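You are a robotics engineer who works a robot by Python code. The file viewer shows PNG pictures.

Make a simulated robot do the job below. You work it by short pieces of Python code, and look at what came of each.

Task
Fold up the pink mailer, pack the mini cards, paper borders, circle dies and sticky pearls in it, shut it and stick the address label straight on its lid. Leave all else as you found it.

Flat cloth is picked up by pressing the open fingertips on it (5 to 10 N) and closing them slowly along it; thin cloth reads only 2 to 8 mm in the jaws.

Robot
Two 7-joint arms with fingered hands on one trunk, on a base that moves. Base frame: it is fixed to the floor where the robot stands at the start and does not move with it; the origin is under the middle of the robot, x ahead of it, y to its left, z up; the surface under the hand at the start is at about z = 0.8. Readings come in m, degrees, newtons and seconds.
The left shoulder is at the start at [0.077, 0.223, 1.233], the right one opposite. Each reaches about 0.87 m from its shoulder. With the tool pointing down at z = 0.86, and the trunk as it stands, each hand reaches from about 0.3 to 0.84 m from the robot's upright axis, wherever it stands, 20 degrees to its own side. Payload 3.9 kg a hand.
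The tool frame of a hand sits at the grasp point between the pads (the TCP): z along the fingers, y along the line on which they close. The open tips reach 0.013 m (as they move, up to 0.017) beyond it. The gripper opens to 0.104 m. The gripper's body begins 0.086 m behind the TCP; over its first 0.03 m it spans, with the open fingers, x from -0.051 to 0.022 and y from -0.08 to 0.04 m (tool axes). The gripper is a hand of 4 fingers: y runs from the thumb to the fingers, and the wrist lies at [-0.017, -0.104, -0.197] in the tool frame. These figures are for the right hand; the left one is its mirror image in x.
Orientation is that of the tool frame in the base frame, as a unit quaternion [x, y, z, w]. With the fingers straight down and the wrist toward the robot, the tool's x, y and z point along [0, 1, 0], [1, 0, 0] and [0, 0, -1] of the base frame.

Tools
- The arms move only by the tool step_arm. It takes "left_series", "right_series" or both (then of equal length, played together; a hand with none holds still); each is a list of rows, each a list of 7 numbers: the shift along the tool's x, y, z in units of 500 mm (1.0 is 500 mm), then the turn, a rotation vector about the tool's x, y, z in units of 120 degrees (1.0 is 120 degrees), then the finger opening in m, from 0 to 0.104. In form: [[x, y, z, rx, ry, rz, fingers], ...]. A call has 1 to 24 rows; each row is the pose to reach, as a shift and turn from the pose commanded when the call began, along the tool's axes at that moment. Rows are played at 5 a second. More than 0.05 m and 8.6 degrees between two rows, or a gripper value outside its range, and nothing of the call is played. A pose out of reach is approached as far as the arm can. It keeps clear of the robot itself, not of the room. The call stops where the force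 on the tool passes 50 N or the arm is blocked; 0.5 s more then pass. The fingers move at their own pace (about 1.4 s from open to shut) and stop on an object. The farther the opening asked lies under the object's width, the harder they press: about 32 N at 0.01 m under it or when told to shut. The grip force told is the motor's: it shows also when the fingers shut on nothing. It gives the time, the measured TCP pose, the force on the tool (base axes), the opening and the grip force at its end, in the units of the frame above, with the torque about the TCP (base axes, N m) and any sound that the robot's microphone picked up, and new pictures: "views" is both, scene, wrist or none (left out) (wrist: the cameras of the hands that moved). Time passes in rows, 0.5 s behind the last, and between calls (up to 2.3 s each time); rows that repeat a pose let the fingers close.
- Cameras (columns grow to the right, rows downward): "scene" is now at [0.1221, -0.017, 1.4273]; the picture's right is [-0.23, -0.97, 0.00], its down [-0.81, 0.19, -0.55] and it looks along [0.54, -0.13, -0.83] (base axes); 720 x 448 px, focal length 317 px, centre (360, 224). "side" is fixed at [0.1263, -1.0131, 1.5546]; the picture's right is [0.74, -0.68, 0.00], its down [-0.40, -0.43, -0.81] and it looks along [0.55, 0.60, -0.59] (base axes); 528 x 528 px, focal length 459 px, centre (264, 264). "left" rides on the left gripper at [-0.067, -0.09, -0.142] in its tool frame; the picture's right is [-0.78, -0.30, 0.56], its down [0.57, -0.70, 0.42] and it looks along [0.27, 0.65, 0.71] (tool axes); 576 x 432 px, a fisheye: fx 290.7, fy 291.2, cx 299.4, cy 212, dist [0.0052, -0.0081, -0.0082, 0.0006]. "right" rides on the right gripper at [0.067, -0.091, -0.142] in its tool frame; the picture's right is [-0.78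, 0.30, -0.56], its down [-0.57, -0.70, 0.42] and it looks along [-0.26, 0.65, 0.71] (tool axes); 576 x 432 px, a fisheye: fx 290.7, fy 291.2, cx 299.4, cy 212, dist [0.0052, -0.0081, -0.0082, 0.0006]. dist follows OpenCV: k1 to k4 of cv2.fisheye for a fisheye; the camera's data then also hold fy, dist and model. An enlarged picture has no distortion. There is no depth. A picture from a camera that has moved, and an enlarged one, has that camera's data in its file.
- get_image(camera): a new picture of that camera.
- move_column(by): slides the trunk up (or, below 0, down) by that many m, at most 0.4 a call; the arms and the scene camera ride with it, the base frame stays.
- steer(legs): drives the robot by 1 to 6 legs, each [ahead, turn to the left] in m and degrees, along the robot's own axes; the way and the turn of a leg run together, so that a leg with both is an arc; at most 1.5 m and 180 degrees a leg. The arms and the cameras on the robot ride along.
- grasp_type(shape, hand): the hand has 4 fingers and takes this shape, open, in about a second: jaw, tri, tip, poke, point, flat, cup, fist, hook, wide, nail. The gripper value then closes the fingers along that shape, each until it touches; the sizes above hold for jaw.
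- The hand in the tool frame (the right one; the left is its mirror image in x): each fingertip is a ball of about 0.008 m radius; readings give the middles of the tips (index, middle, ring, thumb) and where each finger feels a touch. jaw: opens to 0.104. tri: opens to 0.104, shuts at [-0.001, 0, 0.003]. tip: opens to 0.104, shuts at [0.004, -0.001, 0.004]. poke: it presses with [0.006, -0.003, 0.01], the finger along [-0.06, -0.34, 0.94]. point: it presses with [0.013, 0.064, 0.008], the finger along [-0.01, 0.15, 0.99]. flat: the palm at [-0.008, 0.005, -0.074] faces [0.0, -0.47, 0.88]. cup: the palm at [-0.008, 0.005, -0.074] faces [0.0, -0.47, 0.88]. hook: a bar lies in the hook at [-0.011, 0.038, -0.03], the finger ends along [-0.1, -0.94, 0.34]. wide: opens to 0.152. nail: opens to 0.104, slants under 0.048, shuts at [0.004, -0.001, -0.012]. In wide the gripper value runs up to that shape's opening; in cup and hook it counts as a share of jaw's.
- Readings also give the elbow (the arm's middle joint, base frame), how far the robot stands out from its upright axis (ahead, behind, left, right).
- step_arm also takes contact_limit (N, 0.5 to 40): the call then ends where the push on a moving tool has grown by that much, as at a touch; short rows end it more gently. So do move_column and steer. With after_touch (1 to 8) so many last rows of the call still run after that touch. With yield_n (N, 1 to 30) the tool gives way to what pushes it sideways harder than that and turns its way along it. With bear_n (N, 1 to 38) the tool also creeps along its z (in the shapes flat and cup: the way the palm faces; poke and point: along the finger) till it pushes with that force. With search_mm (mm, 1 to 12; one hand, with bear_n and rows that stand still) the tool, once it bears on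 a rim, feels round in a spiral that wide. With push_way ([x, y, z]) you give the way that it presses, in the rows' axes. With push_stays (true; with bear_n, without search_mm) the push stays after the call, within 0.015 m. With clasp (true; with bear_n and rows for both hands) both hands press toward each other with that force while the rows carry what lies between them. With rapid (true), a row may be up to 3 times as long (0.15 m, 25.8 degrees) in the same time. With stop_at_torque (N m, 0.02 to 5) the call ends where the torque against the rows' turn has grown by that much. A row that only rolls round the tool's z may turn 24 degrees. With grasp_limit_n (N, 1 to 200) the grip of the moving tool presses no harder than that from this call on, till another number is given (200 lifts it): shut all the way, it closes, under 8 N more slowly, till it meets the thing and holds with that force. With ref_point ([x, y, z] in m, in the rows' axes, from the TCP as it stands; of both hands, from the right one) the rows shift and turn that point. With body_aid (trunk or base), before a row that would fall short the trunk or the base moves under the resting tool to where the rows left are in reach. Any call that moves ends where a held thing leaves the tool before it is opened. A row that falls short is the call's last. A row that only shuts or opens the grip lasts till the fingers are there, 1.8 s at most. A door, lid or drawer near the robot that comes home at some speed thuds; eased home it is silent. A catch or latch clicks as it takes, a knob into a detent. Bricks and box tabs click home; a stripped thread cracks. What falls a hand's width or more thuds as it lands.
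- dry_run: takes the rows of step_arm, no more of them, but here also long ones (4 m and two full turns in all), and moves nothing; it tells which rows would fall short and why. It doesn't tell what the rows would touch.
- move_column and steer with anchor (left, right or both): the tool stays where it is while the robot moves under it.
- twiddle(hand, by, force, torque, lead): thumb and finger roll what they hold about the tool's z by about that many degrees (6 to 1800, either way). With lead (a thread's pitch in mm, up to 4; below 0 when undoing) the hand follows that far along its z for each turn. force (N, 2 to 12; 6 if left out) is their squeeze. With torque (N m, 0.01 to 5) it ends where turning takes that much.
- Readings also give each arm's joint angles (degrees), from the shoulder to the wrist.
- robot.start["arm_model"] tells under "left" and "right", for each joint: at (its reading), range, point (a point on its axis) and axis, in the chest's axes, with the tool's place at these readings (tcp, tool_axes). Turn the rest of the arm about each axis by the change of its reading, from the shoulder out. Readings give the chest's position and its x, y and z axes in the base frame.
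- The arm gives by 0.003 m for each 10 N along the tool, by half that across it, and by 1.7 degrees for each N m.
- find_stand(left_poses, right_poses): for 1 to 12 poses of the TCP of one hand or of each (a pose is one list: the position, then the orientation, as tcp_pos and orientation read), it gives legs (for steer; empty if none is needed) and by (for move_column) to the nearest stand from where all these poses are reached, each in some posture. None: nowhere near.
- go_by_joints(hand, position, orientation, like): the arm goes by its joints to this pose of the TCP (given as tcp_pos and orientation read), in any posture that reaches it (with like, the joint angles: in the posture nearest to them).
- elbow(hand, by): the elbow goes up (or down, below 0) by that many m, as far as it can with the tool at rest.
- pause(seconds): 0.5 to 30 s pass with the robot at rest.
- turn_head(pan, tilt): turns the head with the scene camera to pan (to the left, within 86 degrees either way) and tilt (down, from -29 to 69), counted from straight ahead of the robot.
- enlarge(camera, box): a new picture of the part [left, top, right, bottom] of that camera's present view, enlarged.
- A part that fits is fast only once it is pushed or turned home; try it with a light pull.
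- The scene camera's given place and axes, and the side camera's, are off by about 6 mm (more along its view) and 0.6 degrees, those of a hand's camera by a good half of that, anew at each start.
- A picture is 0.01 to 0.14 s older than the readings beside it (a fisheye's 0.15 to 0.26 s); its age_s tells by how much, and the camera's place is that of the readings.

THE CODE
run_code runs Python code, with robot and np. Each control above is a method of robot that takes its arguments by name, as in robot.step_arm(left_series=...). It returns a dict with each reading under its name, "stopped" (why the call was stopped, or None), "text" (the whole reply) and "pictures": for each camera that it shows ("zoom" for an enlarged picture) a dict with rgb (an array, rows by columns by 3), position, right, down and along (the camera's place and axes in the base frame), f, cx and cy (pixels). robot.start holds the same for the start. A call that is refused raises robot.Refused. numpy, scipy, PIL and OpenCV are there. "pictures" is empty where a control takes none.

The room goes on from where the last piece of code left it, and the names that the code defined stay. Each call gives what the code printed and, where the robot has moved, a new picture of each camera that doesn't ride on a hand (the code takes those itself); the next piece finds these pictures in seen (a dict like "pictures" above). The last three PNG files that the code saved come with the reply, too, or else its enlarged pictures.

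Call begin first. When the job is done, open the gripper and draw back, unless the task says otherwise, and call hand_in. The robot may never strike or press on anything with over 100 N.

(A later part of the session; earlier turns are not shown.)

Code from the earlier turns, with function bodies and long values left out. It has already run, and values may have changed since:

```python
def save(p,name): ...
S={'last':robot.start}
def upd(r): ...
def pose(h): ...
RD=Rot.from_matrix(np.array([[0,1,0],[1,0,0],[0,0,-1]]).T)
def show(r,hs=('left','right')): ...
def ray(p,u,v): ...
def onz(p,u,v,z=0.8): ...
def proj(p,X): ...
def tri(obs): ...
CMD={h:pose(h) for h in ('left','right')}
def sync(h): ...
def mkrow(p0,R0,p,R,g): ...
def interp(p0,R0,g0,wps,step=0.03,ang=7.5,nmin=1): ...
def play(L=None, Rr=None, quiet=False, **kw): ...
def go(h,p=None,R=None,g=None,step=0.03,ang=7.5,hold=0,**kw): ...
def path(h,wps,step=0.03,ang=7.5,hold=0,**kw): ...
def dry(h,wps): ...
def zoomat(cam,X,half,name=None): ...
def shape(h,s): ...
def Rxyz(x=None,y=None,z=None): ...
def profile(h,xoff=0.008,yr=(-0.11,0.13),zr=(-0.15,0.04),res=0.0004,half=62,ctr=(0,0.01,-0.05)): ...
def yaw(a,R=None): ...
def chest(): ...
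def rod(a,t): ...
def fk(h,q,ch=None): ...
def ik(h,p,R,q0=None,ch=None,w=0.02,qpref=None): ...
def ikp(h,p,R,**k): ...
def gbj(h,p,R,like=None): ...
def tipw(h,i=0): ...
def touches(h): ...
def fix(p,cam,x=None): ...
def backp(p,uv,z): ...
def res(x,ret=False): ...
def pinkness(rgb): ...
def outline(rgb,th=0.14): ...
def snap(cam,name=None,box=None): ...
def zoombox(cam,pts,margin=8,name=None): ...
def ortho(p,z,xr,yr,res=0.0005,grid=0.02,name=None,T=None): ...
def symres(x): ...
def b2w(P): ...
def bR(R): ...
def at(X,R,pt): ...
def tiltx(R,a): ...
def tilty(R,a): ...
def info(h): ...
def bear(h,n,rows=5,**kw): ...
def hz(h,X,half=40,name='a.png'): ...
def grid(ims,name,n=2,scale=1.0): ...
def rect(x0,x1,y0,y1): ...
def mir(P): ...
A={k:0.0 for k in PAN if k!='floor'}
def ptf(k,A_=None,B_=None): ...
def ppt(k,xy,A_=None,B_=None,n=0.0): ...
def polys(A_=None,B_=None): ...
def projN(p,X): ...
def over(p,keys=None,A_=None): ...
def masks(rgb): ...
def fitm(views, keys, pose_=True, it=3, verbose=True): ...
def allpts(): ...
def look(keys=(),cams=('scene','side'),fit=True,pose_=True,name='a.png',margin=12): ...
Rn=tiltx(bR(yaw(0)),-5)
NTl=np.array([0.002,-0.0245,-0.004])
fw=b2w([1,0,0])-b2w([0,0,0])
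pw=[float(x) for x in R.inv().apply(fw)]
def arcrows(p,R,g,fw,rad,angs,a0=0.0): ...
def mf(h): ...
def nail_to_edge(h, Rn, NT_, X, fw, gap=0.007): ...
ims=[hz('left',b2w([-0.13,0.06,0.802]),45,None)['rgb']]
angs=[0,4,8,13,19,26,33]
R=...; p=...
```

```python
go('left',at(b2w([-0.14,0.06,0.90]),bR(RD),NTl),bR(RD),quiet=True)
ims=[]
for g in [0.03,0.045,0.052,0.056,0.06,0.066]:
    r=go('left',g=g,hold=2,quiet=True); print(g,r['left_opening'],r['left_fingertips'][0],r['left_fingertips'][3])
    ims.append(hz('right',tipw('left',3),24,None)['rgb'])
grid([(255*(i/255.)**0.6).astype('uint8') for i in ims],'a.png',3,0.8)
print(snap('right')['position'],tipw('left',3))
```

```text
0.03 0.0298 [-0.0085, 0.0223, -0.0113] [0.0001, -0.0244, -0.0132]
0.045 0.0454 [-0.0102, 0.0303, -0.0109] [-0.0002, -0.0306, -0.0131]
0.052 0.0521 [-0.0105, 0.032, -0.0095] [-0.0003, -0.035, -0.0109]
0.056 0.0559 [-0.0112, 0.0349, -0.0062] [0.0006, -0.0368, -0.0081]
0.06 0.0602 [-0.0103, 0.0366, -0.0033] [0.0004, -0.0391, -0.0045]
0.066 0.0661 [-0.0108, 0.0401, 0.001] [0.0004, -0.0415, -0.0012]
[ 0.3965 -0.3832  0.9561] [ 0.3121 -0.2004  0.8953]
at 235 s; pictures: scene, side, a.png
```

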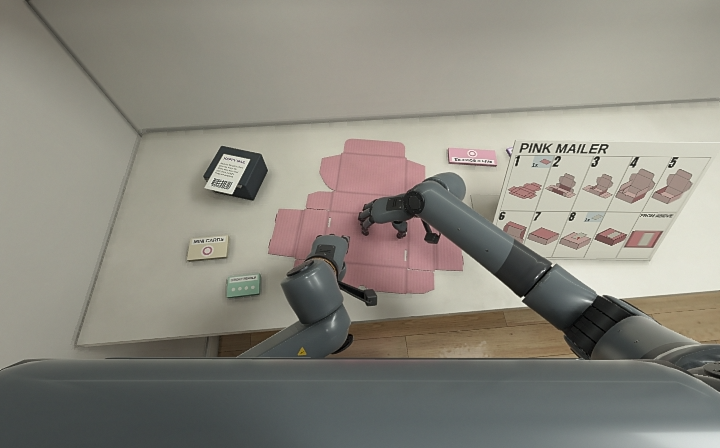

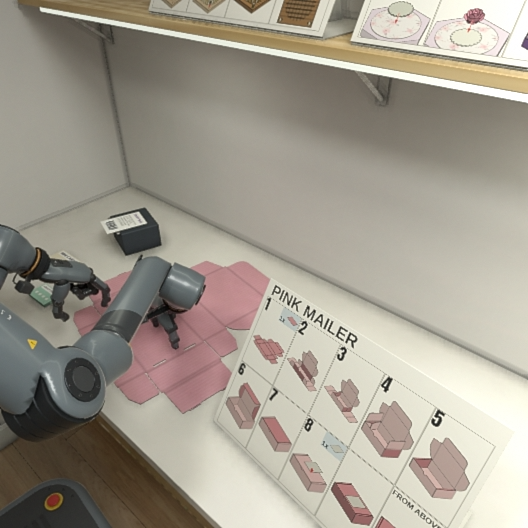

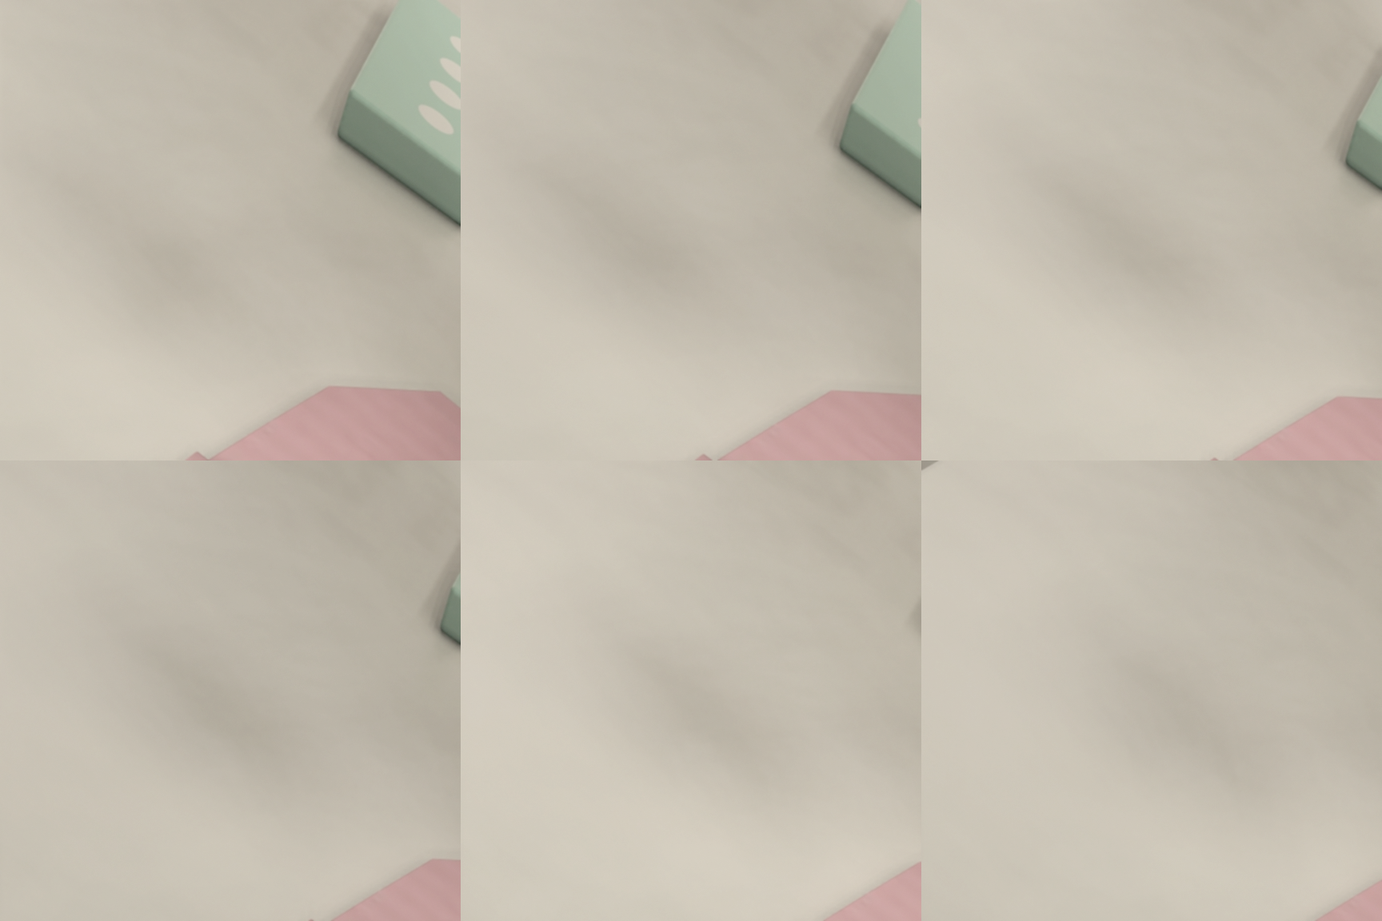

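```python
vs=look([])
fw=b2w([1,0,0])-b2w([0,0,0])
Rn=tilty(tiltx(bR(RD),-5),-5)
print('z of +x',Rn.apply([1,0,0]))
NTl=np.array([0.004,-0.031,-0.0005])
go('left',g=0.054,hold=1,quiet=True)
nail_to_edge('left',Rn,NTl,b2w([-0.1365,0.06,0]),fw)
p,R=CMD['left']; pw=[float(x) for x in R.inv().apply(fw)]
r=bear('left',5,rows=6,push_way=pw,quiet=True); info('left')
grid([hz('right',b2w([-0.13,0.06,0.812]),30,None)['rgb'],hz('left',b2w([-0.13,0.06,0.802]),45,None)['rgb']],'a.png')
```

```text
fit med 1.61 mm o [ 0.469  -0.2662] a -3.6 {}
z of +x [ 0.0696  0.9938 -0.0868]
left tcp [ 0.3582 -0.203   0.8031] F [0.4, -0.8, 1.3] mean [-0.33, -0.1, 1.75] open 0.0541 touch [None, None, None, [-0.001, -0.0324, 0.0002]]
   tips w [[0.39, -0.2134, 0.8149], [0.3518, -0.1874, 0.8473], [0.3489, -0.1677, 0.8532], [0.3225, -0.2, 0.8087]] q [-12.4, 25.6, -57.0, 99.5, -36.8, -46.5, 74.2]
stopped in row 13 (left hand): the force on the tool changed by as much as was asked; the commanded pose now lies on the row's line, as far along as the tool got 0.009506482849741075
left tcp [ 0.3677 -0.2034  0.8027] F [-1.5, 0.3, 0.9] mean None open 0.0545 touch [None, None, None, [0.0011, -0.0315, -0.0018]]
   tips w [[0.3996, -0.2139, 0.8143], [0.3616, -0.1878, 0.8469], [0.3587, -0.1681, 0.8529], [0.3317, -0.2011, 0.8089]] q [-11.2, 25.0, -56.7, 98.9, -35.1, -46.8, 73.1]
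left tcp [ 0.3681 -0.2039  0.8028] F [-5.4, 0.5, 4.8] mean [-4.32, -0.16, 2.21] open 0.0543 touch [None, None, None, [0.0026, -0.0319, -0.0012]]
   tips w [[0.3999, -0.2144, 0.8148], [0.3615, -0.1882, 0.8469], [0.3586, -0.1685, 0.8528], [0.3314, -0.2013, 0.808]] q [-11.4, 24.8, -56.6, 98.6, -36.0, -46.3, 73.5]
at 245 s; pictures: scene, side, a.png
```

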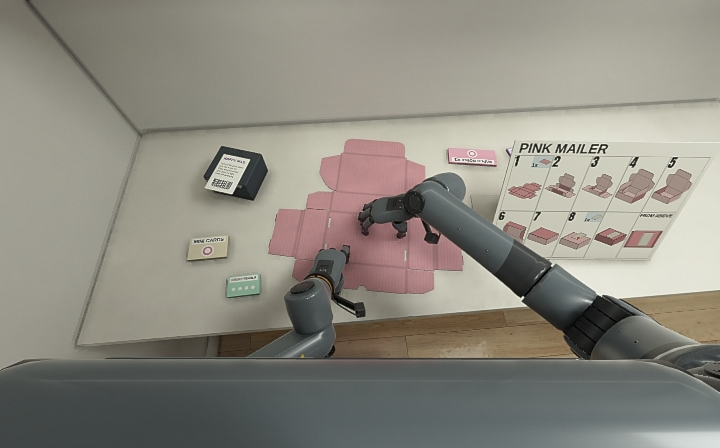

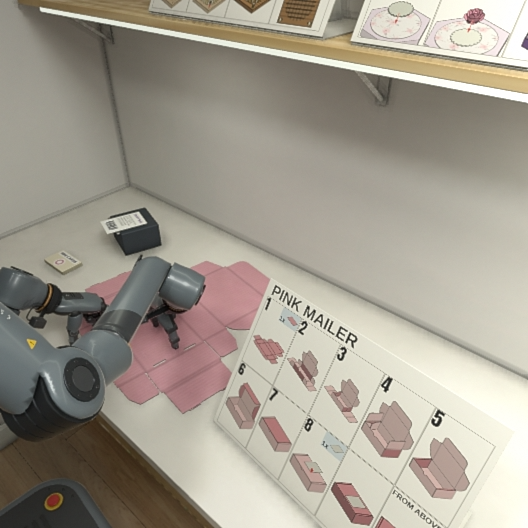

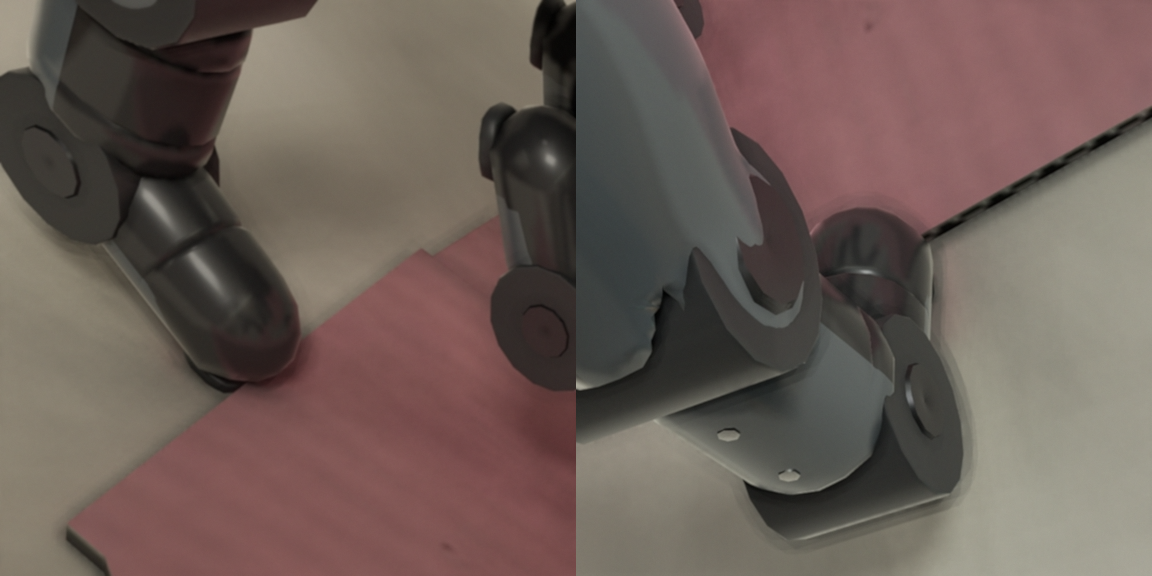

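```python
p,R=CMD['left']
r=play(L=arcrows(p,R,0.054,fw,0.065,[2,6,12,19,26,33,40,45]),bear_n=4,push_way=pw); info('left')
grid([hz('right',b2w([-0.11,0.06,0.83]),60,None)['rgb'],hz('left',b2w([-0.12,0.06,0.83]),60,None)['rgb']],'a.png')
```

```text
t 247.5 stopped: None
  left p [0.392, -0.2056, 0.8491] q [0.729, 0.682, -0.001, 0.064] F [0.4, -0.4, 0.6] open 0.0538 grip 0.0
left tcp [ 0.392  -0.2056  0.8491] F [0.4, -0.4, 0.6] mean None open 0.0538 touch None
   tips w [[0.4237, -0.216, 0.8611], [0.3854, -0.1898, 0.8932], [0.3825, -0.1702, 0.899], [0.3553, -0.203, 0.8542]] q [-9.0, 25.4, -55.4, 106.1, -29.1, -52.8, 66.6]
at 247 s; pictures: scene, side, a.png
```

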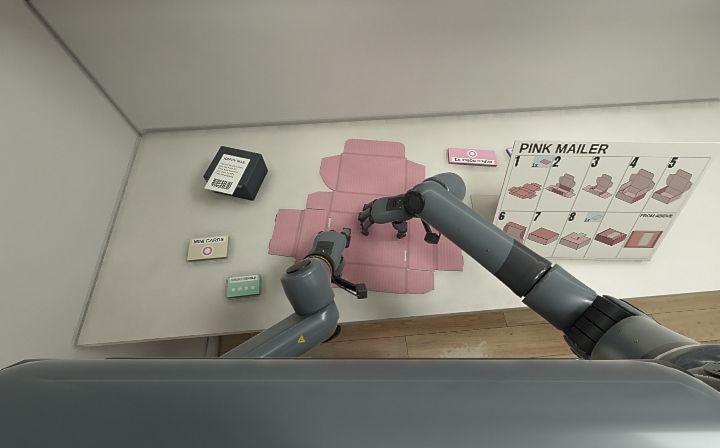

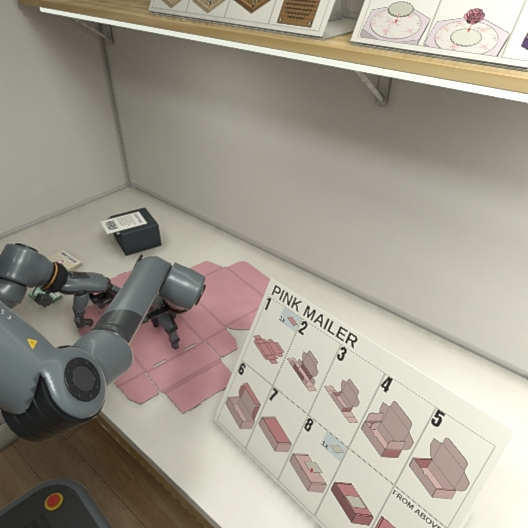

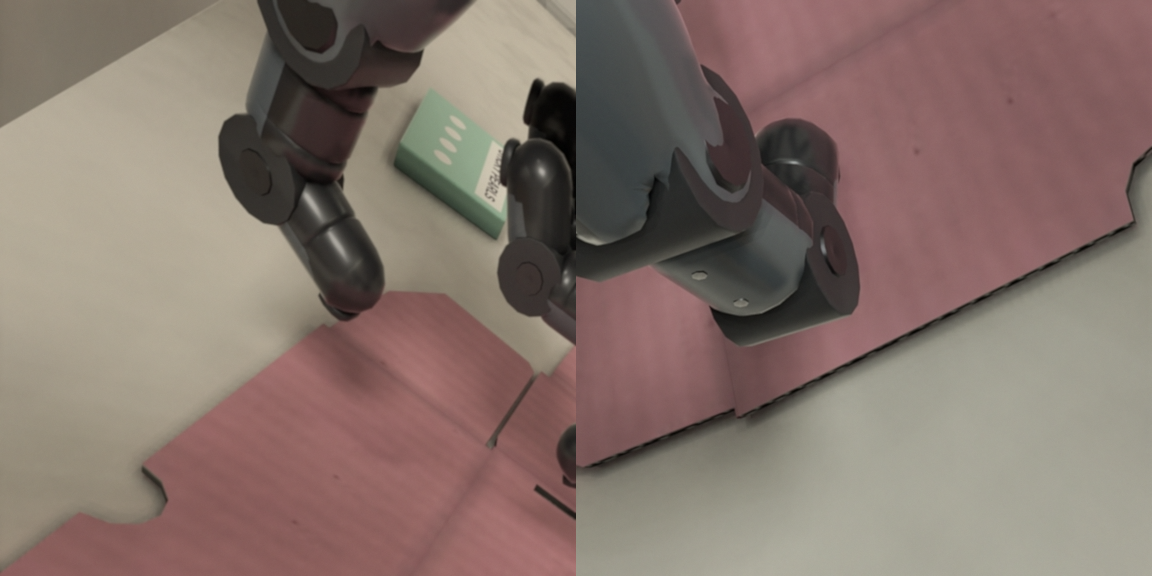

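```python
nail_to_edge('left',Rn,NTl,b2w([-0.1365,0.06,0]),fw)
r=bear('left',6,rows=6,push_way=pw,quiet=True); info('left')
ims=[]
angs=[0,3,6,9,12,16,20,25,30,36,42]
for a0,a1 in zip(angs[:-1],angs[1:]):
    p,R=CMD['left']
    rows=arcrows(p+fw*0.0008,R,0.054,fw,0.065,np.linspace(a0,a1,4)[1:],a0)
    r=play(L=rows+[rows[-1]]*1,bear_n=6,push_way=pw,quiet=True); print(a1,r['left_tcp_pos'],r['left_contact_force'],r.get('left_touch'),mf('right'))
    ims.append(hz('left',pose('left')[0]+R.apply(NTl),45,None)['rgb'])
    if not r.get('left_touch'): break
grid(ims,'a.png',3,0.7)
```

```text
left tcp [ 0.3599 -0.2026  0.8021] F [0.3, 0.9, 3.3] mean [-0.15, 0.04, 1.49] open 0.0538 touch [None, None, None, [0.001, -0.0315, -0.0006]]
   tips w [[0.3918, -0.2131, 0.8138], [0.3537, -0.1869, 0.8463], [0.3509, -0.1673, 0.8522], [0.3244, -0.1993, 0.8086]] q [-13.0, 25.0, -56.3, 99.5, -36.6, -46.2, 73.2]
stopped in row 13 (left hand): the force on the tool changed by as much as was asked; the commanded pose now lies on the row's line, as far along as the tool got 0.008645553545559861
left tcp [ 0.3685 -0.2036  0.8031] F [-2.2, -0.5, 1.3] mean None open 0.0544 touch [None, None, None, [0.0009, -0.0313, -0.0025]]
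   tips w [[0.4004, -0.2141, 0.8148], [0.3623, -0.1879, 0.8473], [0.3595, -0.1683, 0.8532], [0.3317, -0.2002, 0.8093]] q [-11.8, 24.4, -56.0, 98.8, -35.3, -46.4, 72.3]
left tcp [ 0.3692 -0.204   0.8032] F [-5.1, 2.0, 4.6] mean [-4.72, 0.83, 3.86] open 0.0544 touch [None, None, None, [0.0014, -0.0326, -0.0012]]
   tips w [[0.4011, -0.2144, 0.8148], [0.3632, -0.1883, 0.8474], [0.3603, -0.1686, 0.8533], [0.3321, -0.2006, 0.8095]] q [-11.6, 24.3, -56.0, 98.8, -34.7, -46.6, 71.9]
3 [0.369, -0.2025, 0.8056] [-5.0, 1.5, -1.9] [None, None, None, [0.0038, -0.0314, -0.0017]] [ 2.3 -0.2 17.5]
6 [0.3684, -0.2033, 0.8082] [-6.1, 0.1, -0.6] [None, None, None, [0.0042, -0.0318, 0.0]] [ 2.6  0.8 18.3]
9 [0.3685, -0.2034, 0.8114] [-7.6, 1.8, -1.6] [None, None, None, [0.0051, -0.0306, -0.0007]] [ 2.2 -0.4 16.8]
12 [0.3696, -0.2036, 0.8159] [-4.7, 0.6, -1.1] [None, None, None, [0.0046, -0.031, -0.0016]] [ 2.7 -0.7 17.7]
16 [0.3746, -0.2045, 0.8216] [0.0, 0.0, -0.4] None [ 2.7  0.7 18.6]
at 263 s; pictures: scene, side, a.png
```

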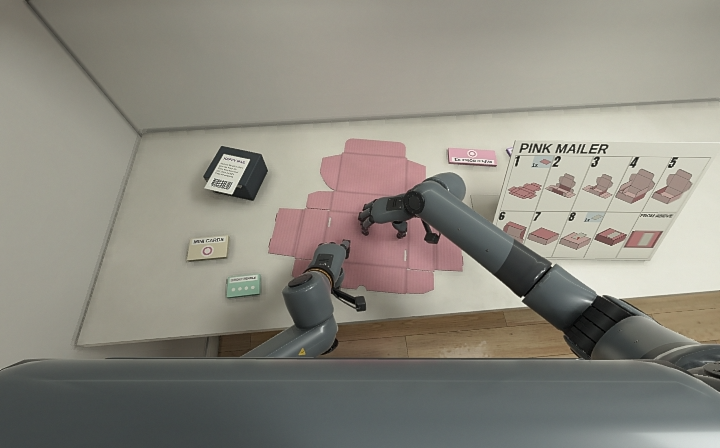

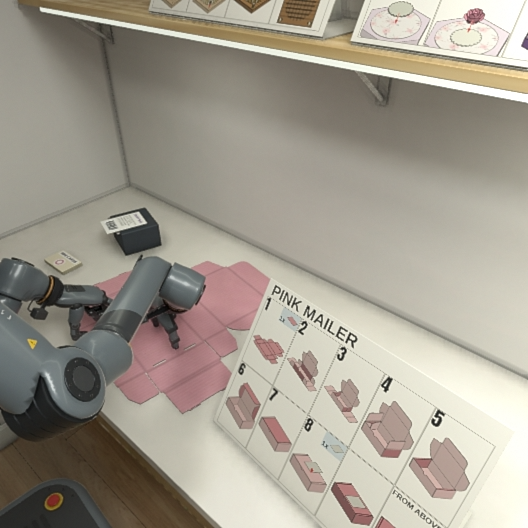

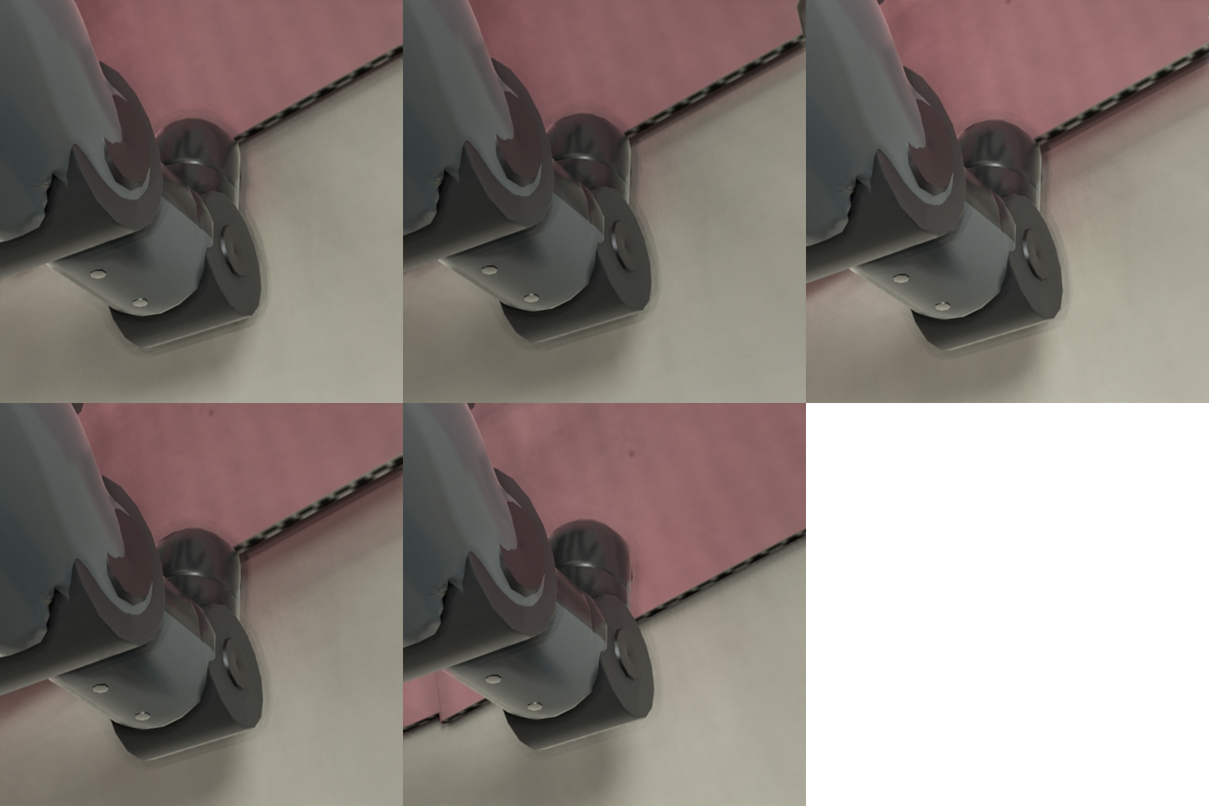

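```python
r=bear('right',28,rows=8,push_stays=True,quiet=True); info('right')
def nail_lift(h,fw,rad,angs,N,g,ext=0.0005):
    ims=[]; log=[]
    for a0,a1 in zip(angs[:-1],angs[1:]):
        p,R=CMD[h]; pw=[float(x) for x in R.inv().apply(fw)]
        rows=arcrows(p+fw*ext,R,g,fw,rad,np.linspace(a0,a1,4)[1:],a0)
        r=play(**{('L' if h=='left' else 'Rr'):rows+[rows[-1]]},bear_n=N if np.isscalar(N) else N[angs.index(a1)-1],push_way=pw,quiet=True)
        print(a1,r[h+'_tcp_pos'],r[h+'_contact_force'],r.get(h+'_touch'))
        if not r.get(h+'_touch'): return False
    return True
nail_to_edge('left',Rn,NTl,b2w([-0.1365,0.028,0]),fw)
r=bear('left',11,rows=8,push_way=pw,quiet=True); info('left')
ok=nail_lift('left',fw,0.065,[0,5,10,15,20,25,30],11,0.054)
grid([hz('right',b2w([-0.11,0.03,0.83]),60,None)['rgb'],hz('left',b2w([-0.12,0.03,0.83]),60,None)['rgb']],'a.png')
```

```text
right tcp [ 0.4845 -0.3074  0.8165] F [-0.3, -1.7, 27.2] mean [0.4, -1.13, 26.87] open 0.0689 touch [[0.015, 0.0453, 0.0117], [-0.0083, 0.0412, 0.0128], None, [0.004, -0.0507, 0.0127]]
   tips w [[0.4822, -0.264, 0.8124], [0.5022, -0.2679, 0.8137], [0.525, -0.2712, 0.8175], [0.4767, -0.3503, 0.8135]] q [16.8, 28.9, -43.1, 88.6, 59.5, -53.3, -47.6]
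left tcp [ 0.3591 -0.2349  0.8025] F [-0.6, 0.2, 3.3] mean [-0.49, -0.2, 2.1] open 0.0539 touch [None, None, None, [0.0012, -0.0311, 0.0009]]
   tips w [[0.3909, -0.2453, 0.8143], [0.3527, -0.2191, 0.8466], [0.3498, -0.1995, 0.8525], [0.3227, -0.2325, 0.8084]] q [-12.0, 20.3, -58.2, 96.3, -39.0, -48.2, 73.7]
stopped in row 13 (left hand): the force on the tool changed by as much as was asked; the commanded pose now lies on the row's line, as far along as the tool got 0.008246328368562076
left tcp [ 0.3673 -0.2359  0.803 ] F [-2.8, -0.5, 3.1] mean None open 0.054 touch [None, None, None, [0.0014, -0.0319, -0.0007]]
   tips w [[0.3992, -0.2462, 0.8148], [0.3609, -0.2203, 0.8472], [0.3579, -0.2007, 0.8531], [0.3311, -0.2331, 0.8093]] q [-10.8, 19.6, -57.7, 95.6, -37.7, -48.2, 72.8]
left tcp [ 0.3684 -0.2353  0.8038] F [-12.4, 2.2, 6.7] mean [-8.84, 1.23, 5.79] open 0.054 touch [None, None, None, [0.002, -0.0336, -0.001]]
   tips w [[0.4003, -0.2457, 0.8154], [0.3624, -0.2196, 0.848], [0.3595, -0.1999, 0.8539], [0.3311, -0.2337, 0.8104]] q [-10.3, 19.4, -57.6, 95.5, -36.6, -48.5, 72.0]
5 [0.3688, -0.2348, 0.8052] [-12.8, 1.6, -0.9] [None, None, None, [0.0044, -0.0321, -0.0011]]
10 [0.3697, -0.2349, 0.8112] [-10.9, 0.4, -0.7] [None, None, None, [0.0049, -0.0323, -0.0008]]
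15 [0.3702, -0.2347, 0.8169] [-10.0, 1.8, -0.7] [None, None, None, [0.0048, -0.0313, -0.0001]]
20 [0.3716, -0.2355, 0.8222] [-9.4, 1.3, -0.7] [None, None, None, [0.0052, -0.0314, -0.0004]]
25 [0.3728, -0.2356, 0.8266] [-11.1, 1.3, -0.4] [None, None, None, [0.0044, -0.0324, -0.0004]]
30 [0.3804, -0.2362, 0.8351] [-0.2, -0.6, -0.8] None
at 281 s; pictures: scene, side, a.png
```

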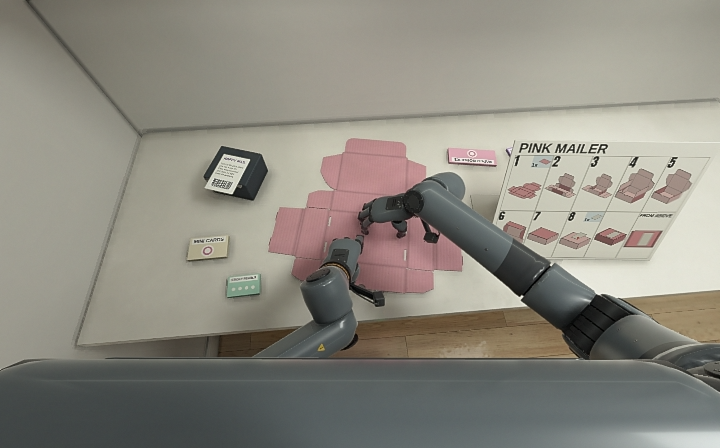

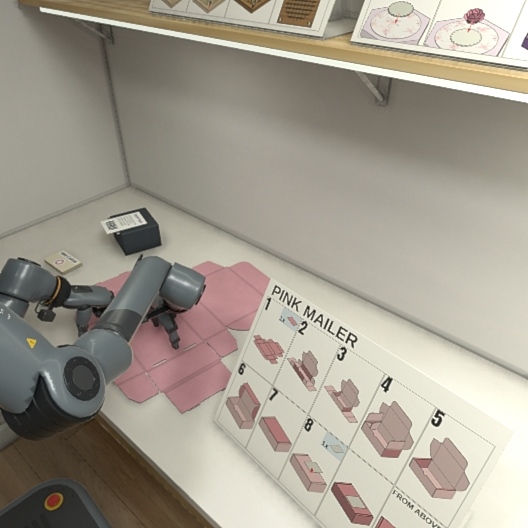

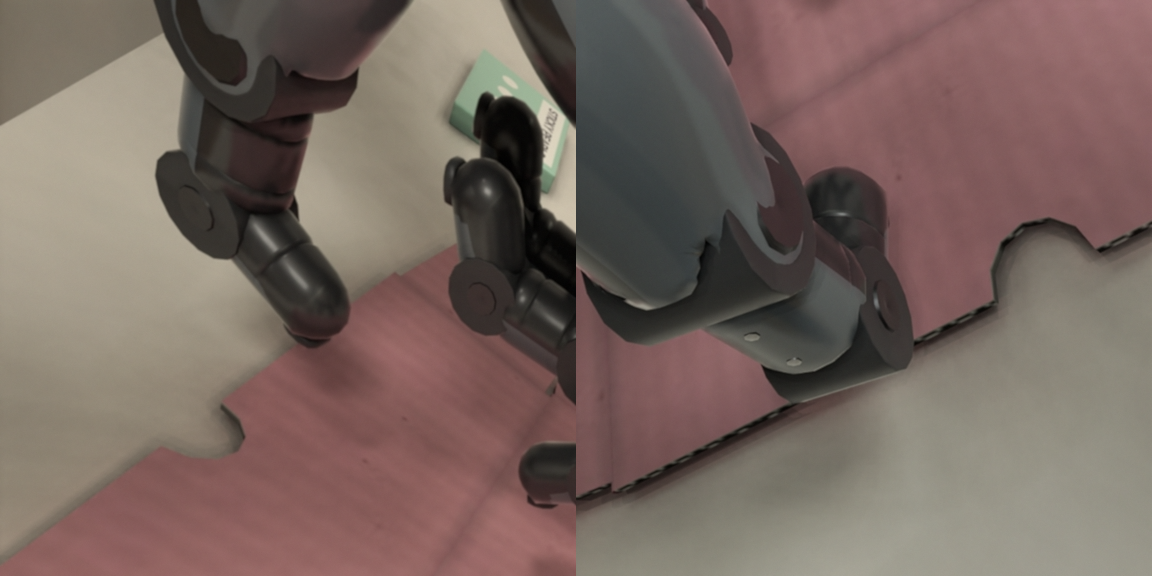

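```python
vs=look(['F'],cams=('scene','side','right'),name='b.png')
fw=b2w([1,0,0])-b2w([0,0,0])
Rn=tilty(tiltx(bR(RD),-9),-3)
go('left',at(b2w([-0.147,0.035,0.85]),Rn,NTl),Rn,quiet=True)
nail_to_edge('left',Rn,NTl,b2w([-0.1365,0.035,0]),fw,gap=0.009)
grid([hz('right',b2w([-0.13,0.035,0.812]),30,None)['rgb'],hz('left',b2w([-0.13,0.035,0.802]),45,None)['rgb']],'a.png')
```

```text
fit med 1.29 mm o [ 0.47   -0.2657] a -4.5 {'F': 3.9}
left tcp [ 0.3588 -0.2258  0.8056] F [-0.6, 0.5, 3.7] mean [0.12, 0.41, 1.92] open 0.0541 touch [None, None, None, [-0.0045, -0.0315, 0.0008]]
   tips w [[0.3895, -0.2371, 0.8193], [0.3493, -0.2117, 0.8497], [0.3462, -0.1922, 0.8561], [0.3237, -0.2227, 0.8093]] q [-13.6, 21.0, -57.9, 95.5, -47.0, -46.2, 77.1]
stopped in row 14 (left hand): the force on the tool changed by as much as was asked; the commanded pose now lies on the row's line, as far along as the tool got 0.0099477903292039
left tcp [ 0.3687 -0.2268  0.8048] F [-1.4, -0.6, 2.9] mean None open 0.0541 touch [None, None, None, [-0.0032, -0.0314, -0.0021]]
   tips w [[0.3995, -0.2381, 0.8185], [0.3593, -0.2126, 0.8489], [0.3562, -0.1932, 0.8553], [0.3321, -0.2233, 0.8077]] q [-12.4, 20.4, -57.4, 94.8, -45.5, -46.1, 76.0]
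at 290 s; pictures: scene, side, b.png, a.png
```

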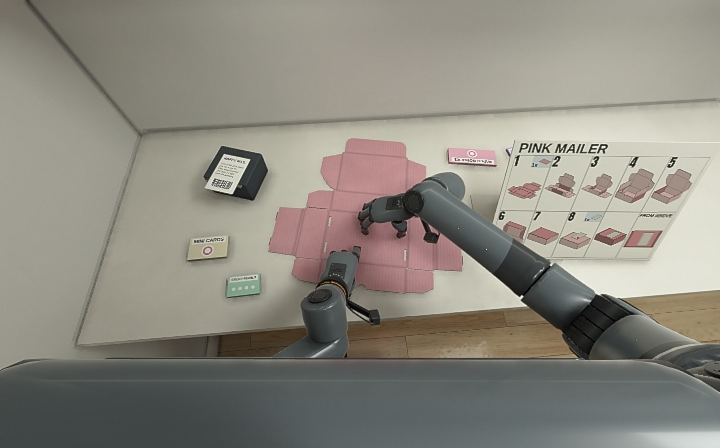

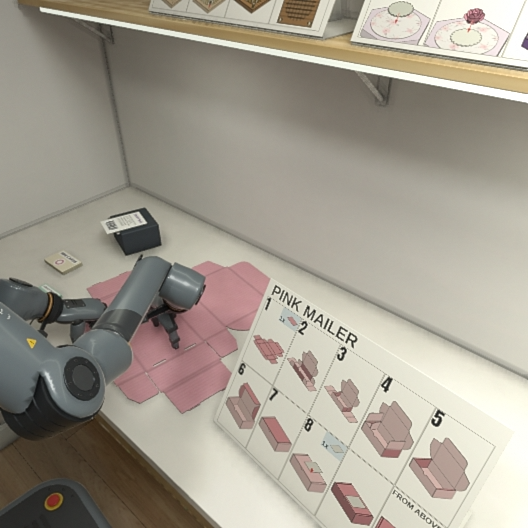

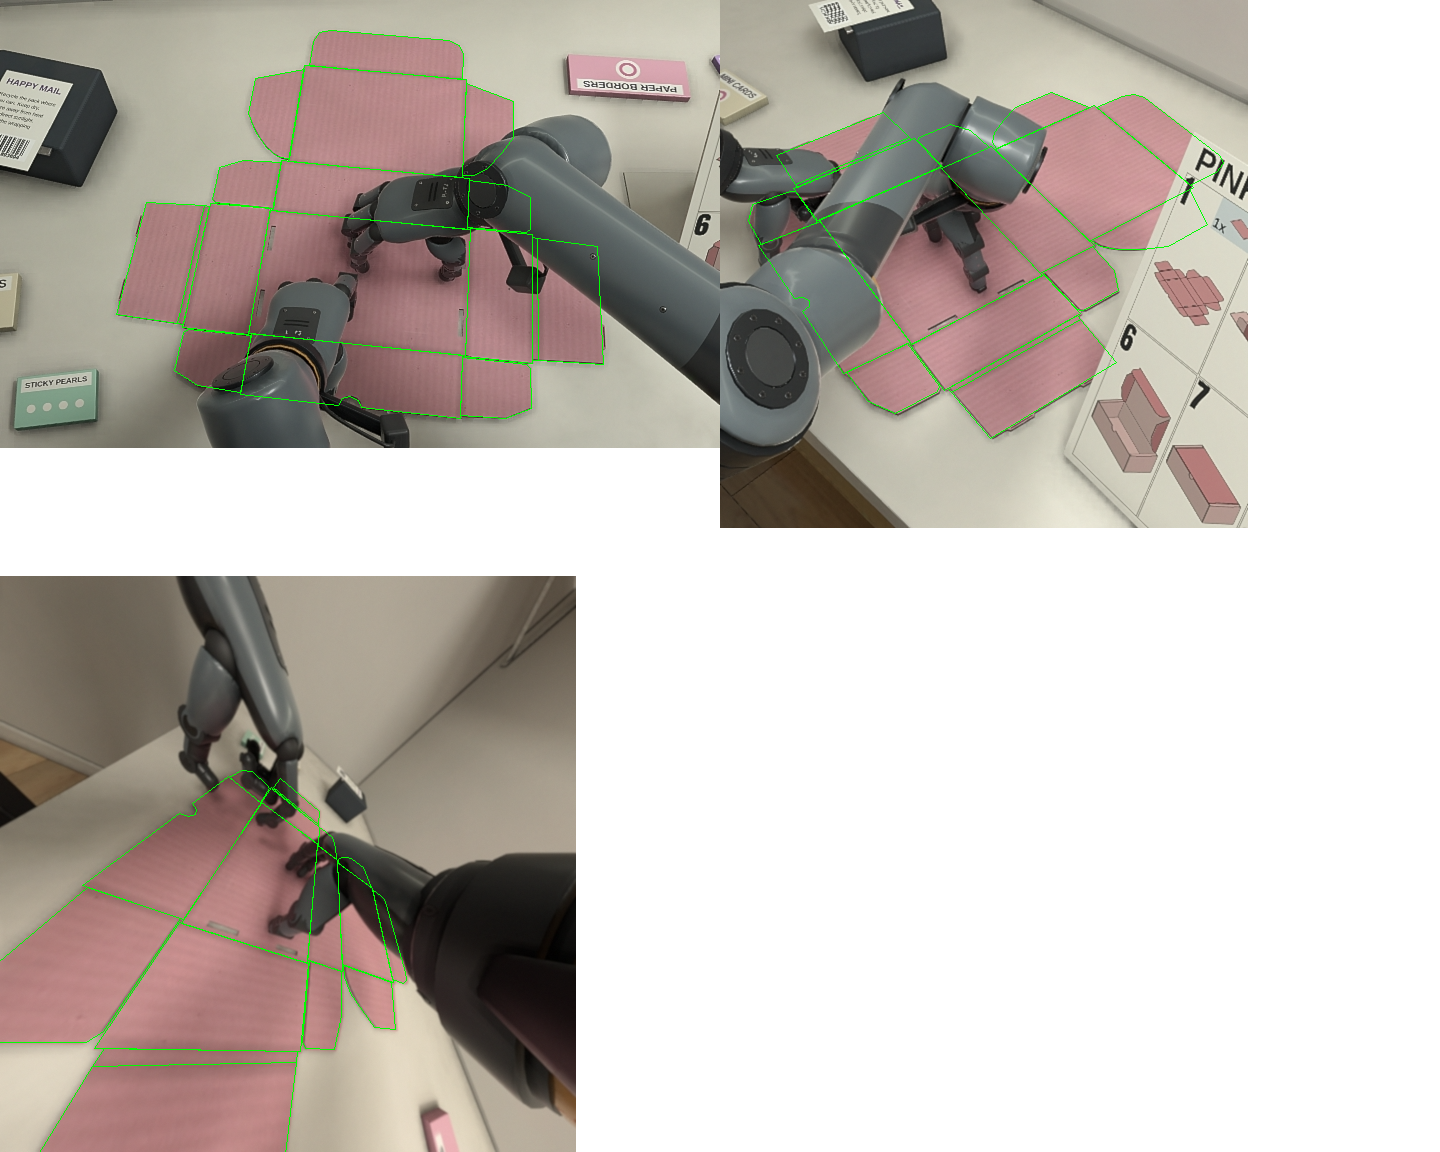

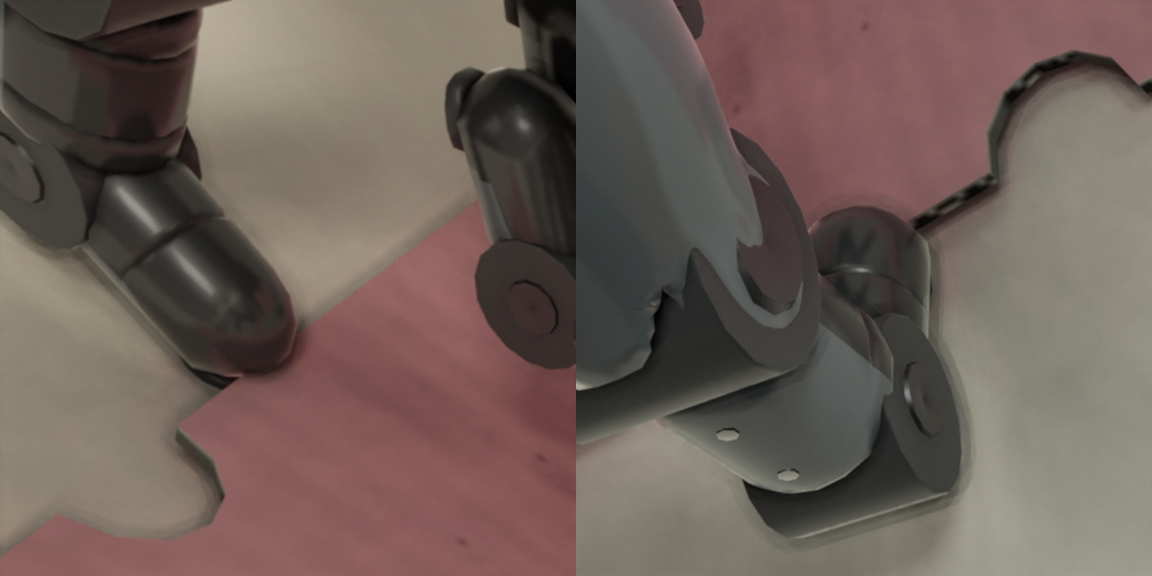

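```python
p,R=CMD['left']; pw=[float(x) for x in R.inv().apply(fw)]
r=bear('left',7,rows=6,push_way=pw,quiet=True); info('left')
ok=nail_lift('left',fw,0.065,[3,9,15,21,27,33,39,45],[7,9,10,10,10,9,8],0.054)
grid([hz('right',b2w([-0.11,0.03,0.83]),60,None)['rgb'],hz('left',b2w([-0.12,0.03,0.83]),60,None)['rgb']],'a.png')
```

```text
left tcp [ 0.3696 -0.2274  0.805 ] F [-6.1, 0.6, 4.1] mean [-4.47, 0.1, 3.73] open 0.0541 touch [None, None, None, [-0.0011, -0.0334, -0.001]]
   tips w [[0.4004, -0.2387, 0.8186], [0.3603, -0.2132, 0.8492], [0.3573, -0.1937, 0.8555], [0.3319, -0.2252, 0.8092]] q [-12.1, 20.2, -57.2, 94.7, -44.8, -46.2, 75.5]
9 [0.3705, -0.2269, 0.8094] [-7.6, 0.0, -0.3] [None, None, None, [0.0028, -0.0327, -0.0011]]
15 [0.3702, -0.2265, 0.8156] [-9.5, -0.7, -1.4] [None, None, None, [0.0021, -0.0316, -0.0018]]
21 [0.3735, -0.2271, 0.8233] [-10.0, -0.8, 0.7] [None, None, None, [0.003, -0.0323, -0.0023]]
27 [0.3757, -0.2271, 0.829] [-9.2, 0.9, -1.1] [None, None, None, [0.0029, -0.0318, -0.0009]]
33 [0.3771, -0.2279, 0.836] [-7.5, 0.4, -1.2] [None, None, None, [0.0026, -0.0309, -0.0023]]
39 [0.3816, -0.2272, 0.8394] [-7.1, -1.1, -0.8] [None, None, None, [0.003, -0.03, -0.0012]]
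45 [0.3846, -0.2277, 0.8442] [-6.3, 1.9, -0.8] [None, None, None, [0.0025, -0.0312, -0.0012]]
at 299 s; pictures: scene, side, a.png
```

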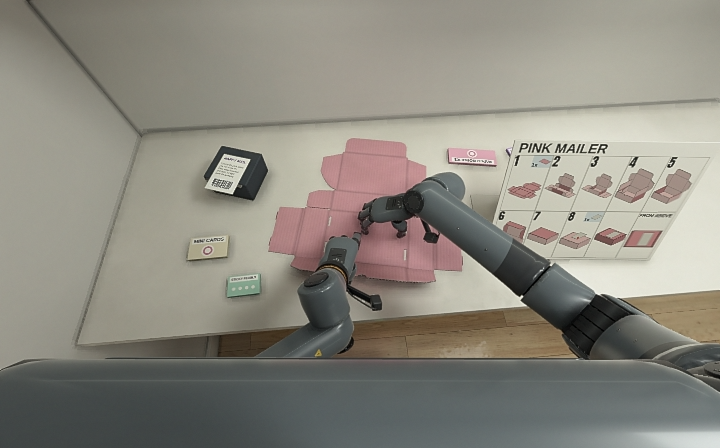

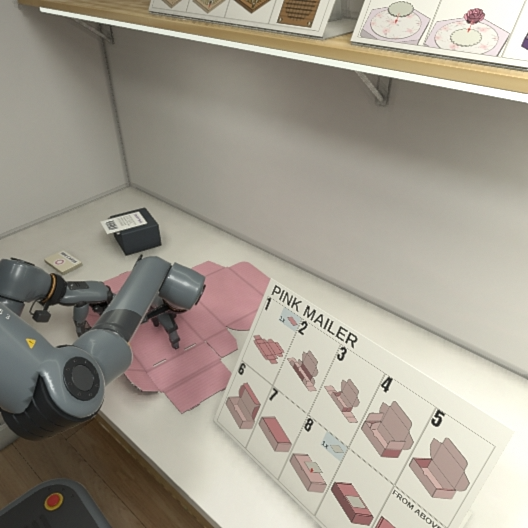

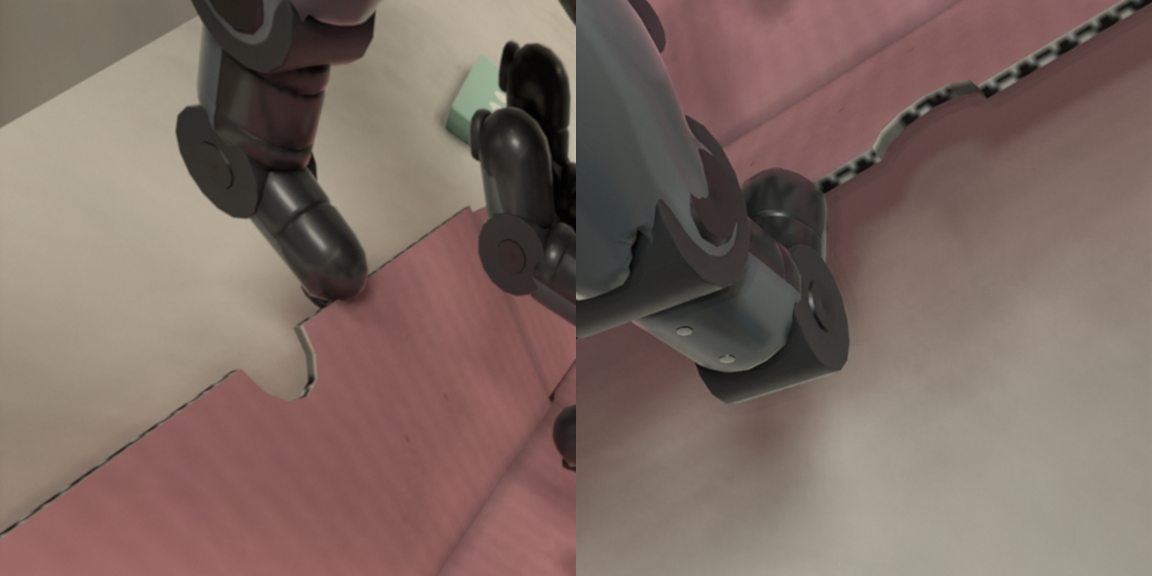

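```python
ok=nail_lift('left',fw,0.065,[42,48,54],[6.5,6],0.054)
A['F']=52; vs=look(['F'],name='b.png')
p,R=CMD['left']
rows=arcrows(p-fw*0.002,R,0.054,fw,0.068,np.linspace(52,22,8),54)
r=play(L=rows,quiet=True); info('left')
p,R=CMD['left']; go('left',p-fw*0.015,quiet=True); go('left',p-fw*0.015+[0,0.0,0.08],quiet=True)
A['F']=30; vs=look(['F'])
```

```text
48 [0.3872, -0.2287, 0.8494] [-4.1, 0.9, -0.4] [None, None, None, [0.0041, -0.0292, -0.0019]]
54 [0.3918, -0.2277, 0.8552] [-4.6, -0.3, -0.3] [None, None, None, [0.0024, -0.0308, 0.0004]]
fit med 3.31 mm o [ 0.4703 -0.2665] a -4.4 {'F': 54.0}
left tcp [ 0.3699 -0.2268  0.8261] F [-0.3, -0.7, -0.2] mean None open 0.0542 touch None
   tips w [[0.4006, -0.2381, 0.8399], [0.3604, -0.2127, 0.8702], [0.3572, -0.1933, 0.8767], [0.3326, -0.2239, 0.8293]] q [-13.6, 20.6, -56.7, 99.2, -43.7, -48.2, 72.0]
fit med 2.79 mm o [ 0.4703 -0.2662] a -4.3 {'F': 29.1}
at 305 s; pictures: scene, side, b.png, a.png
```

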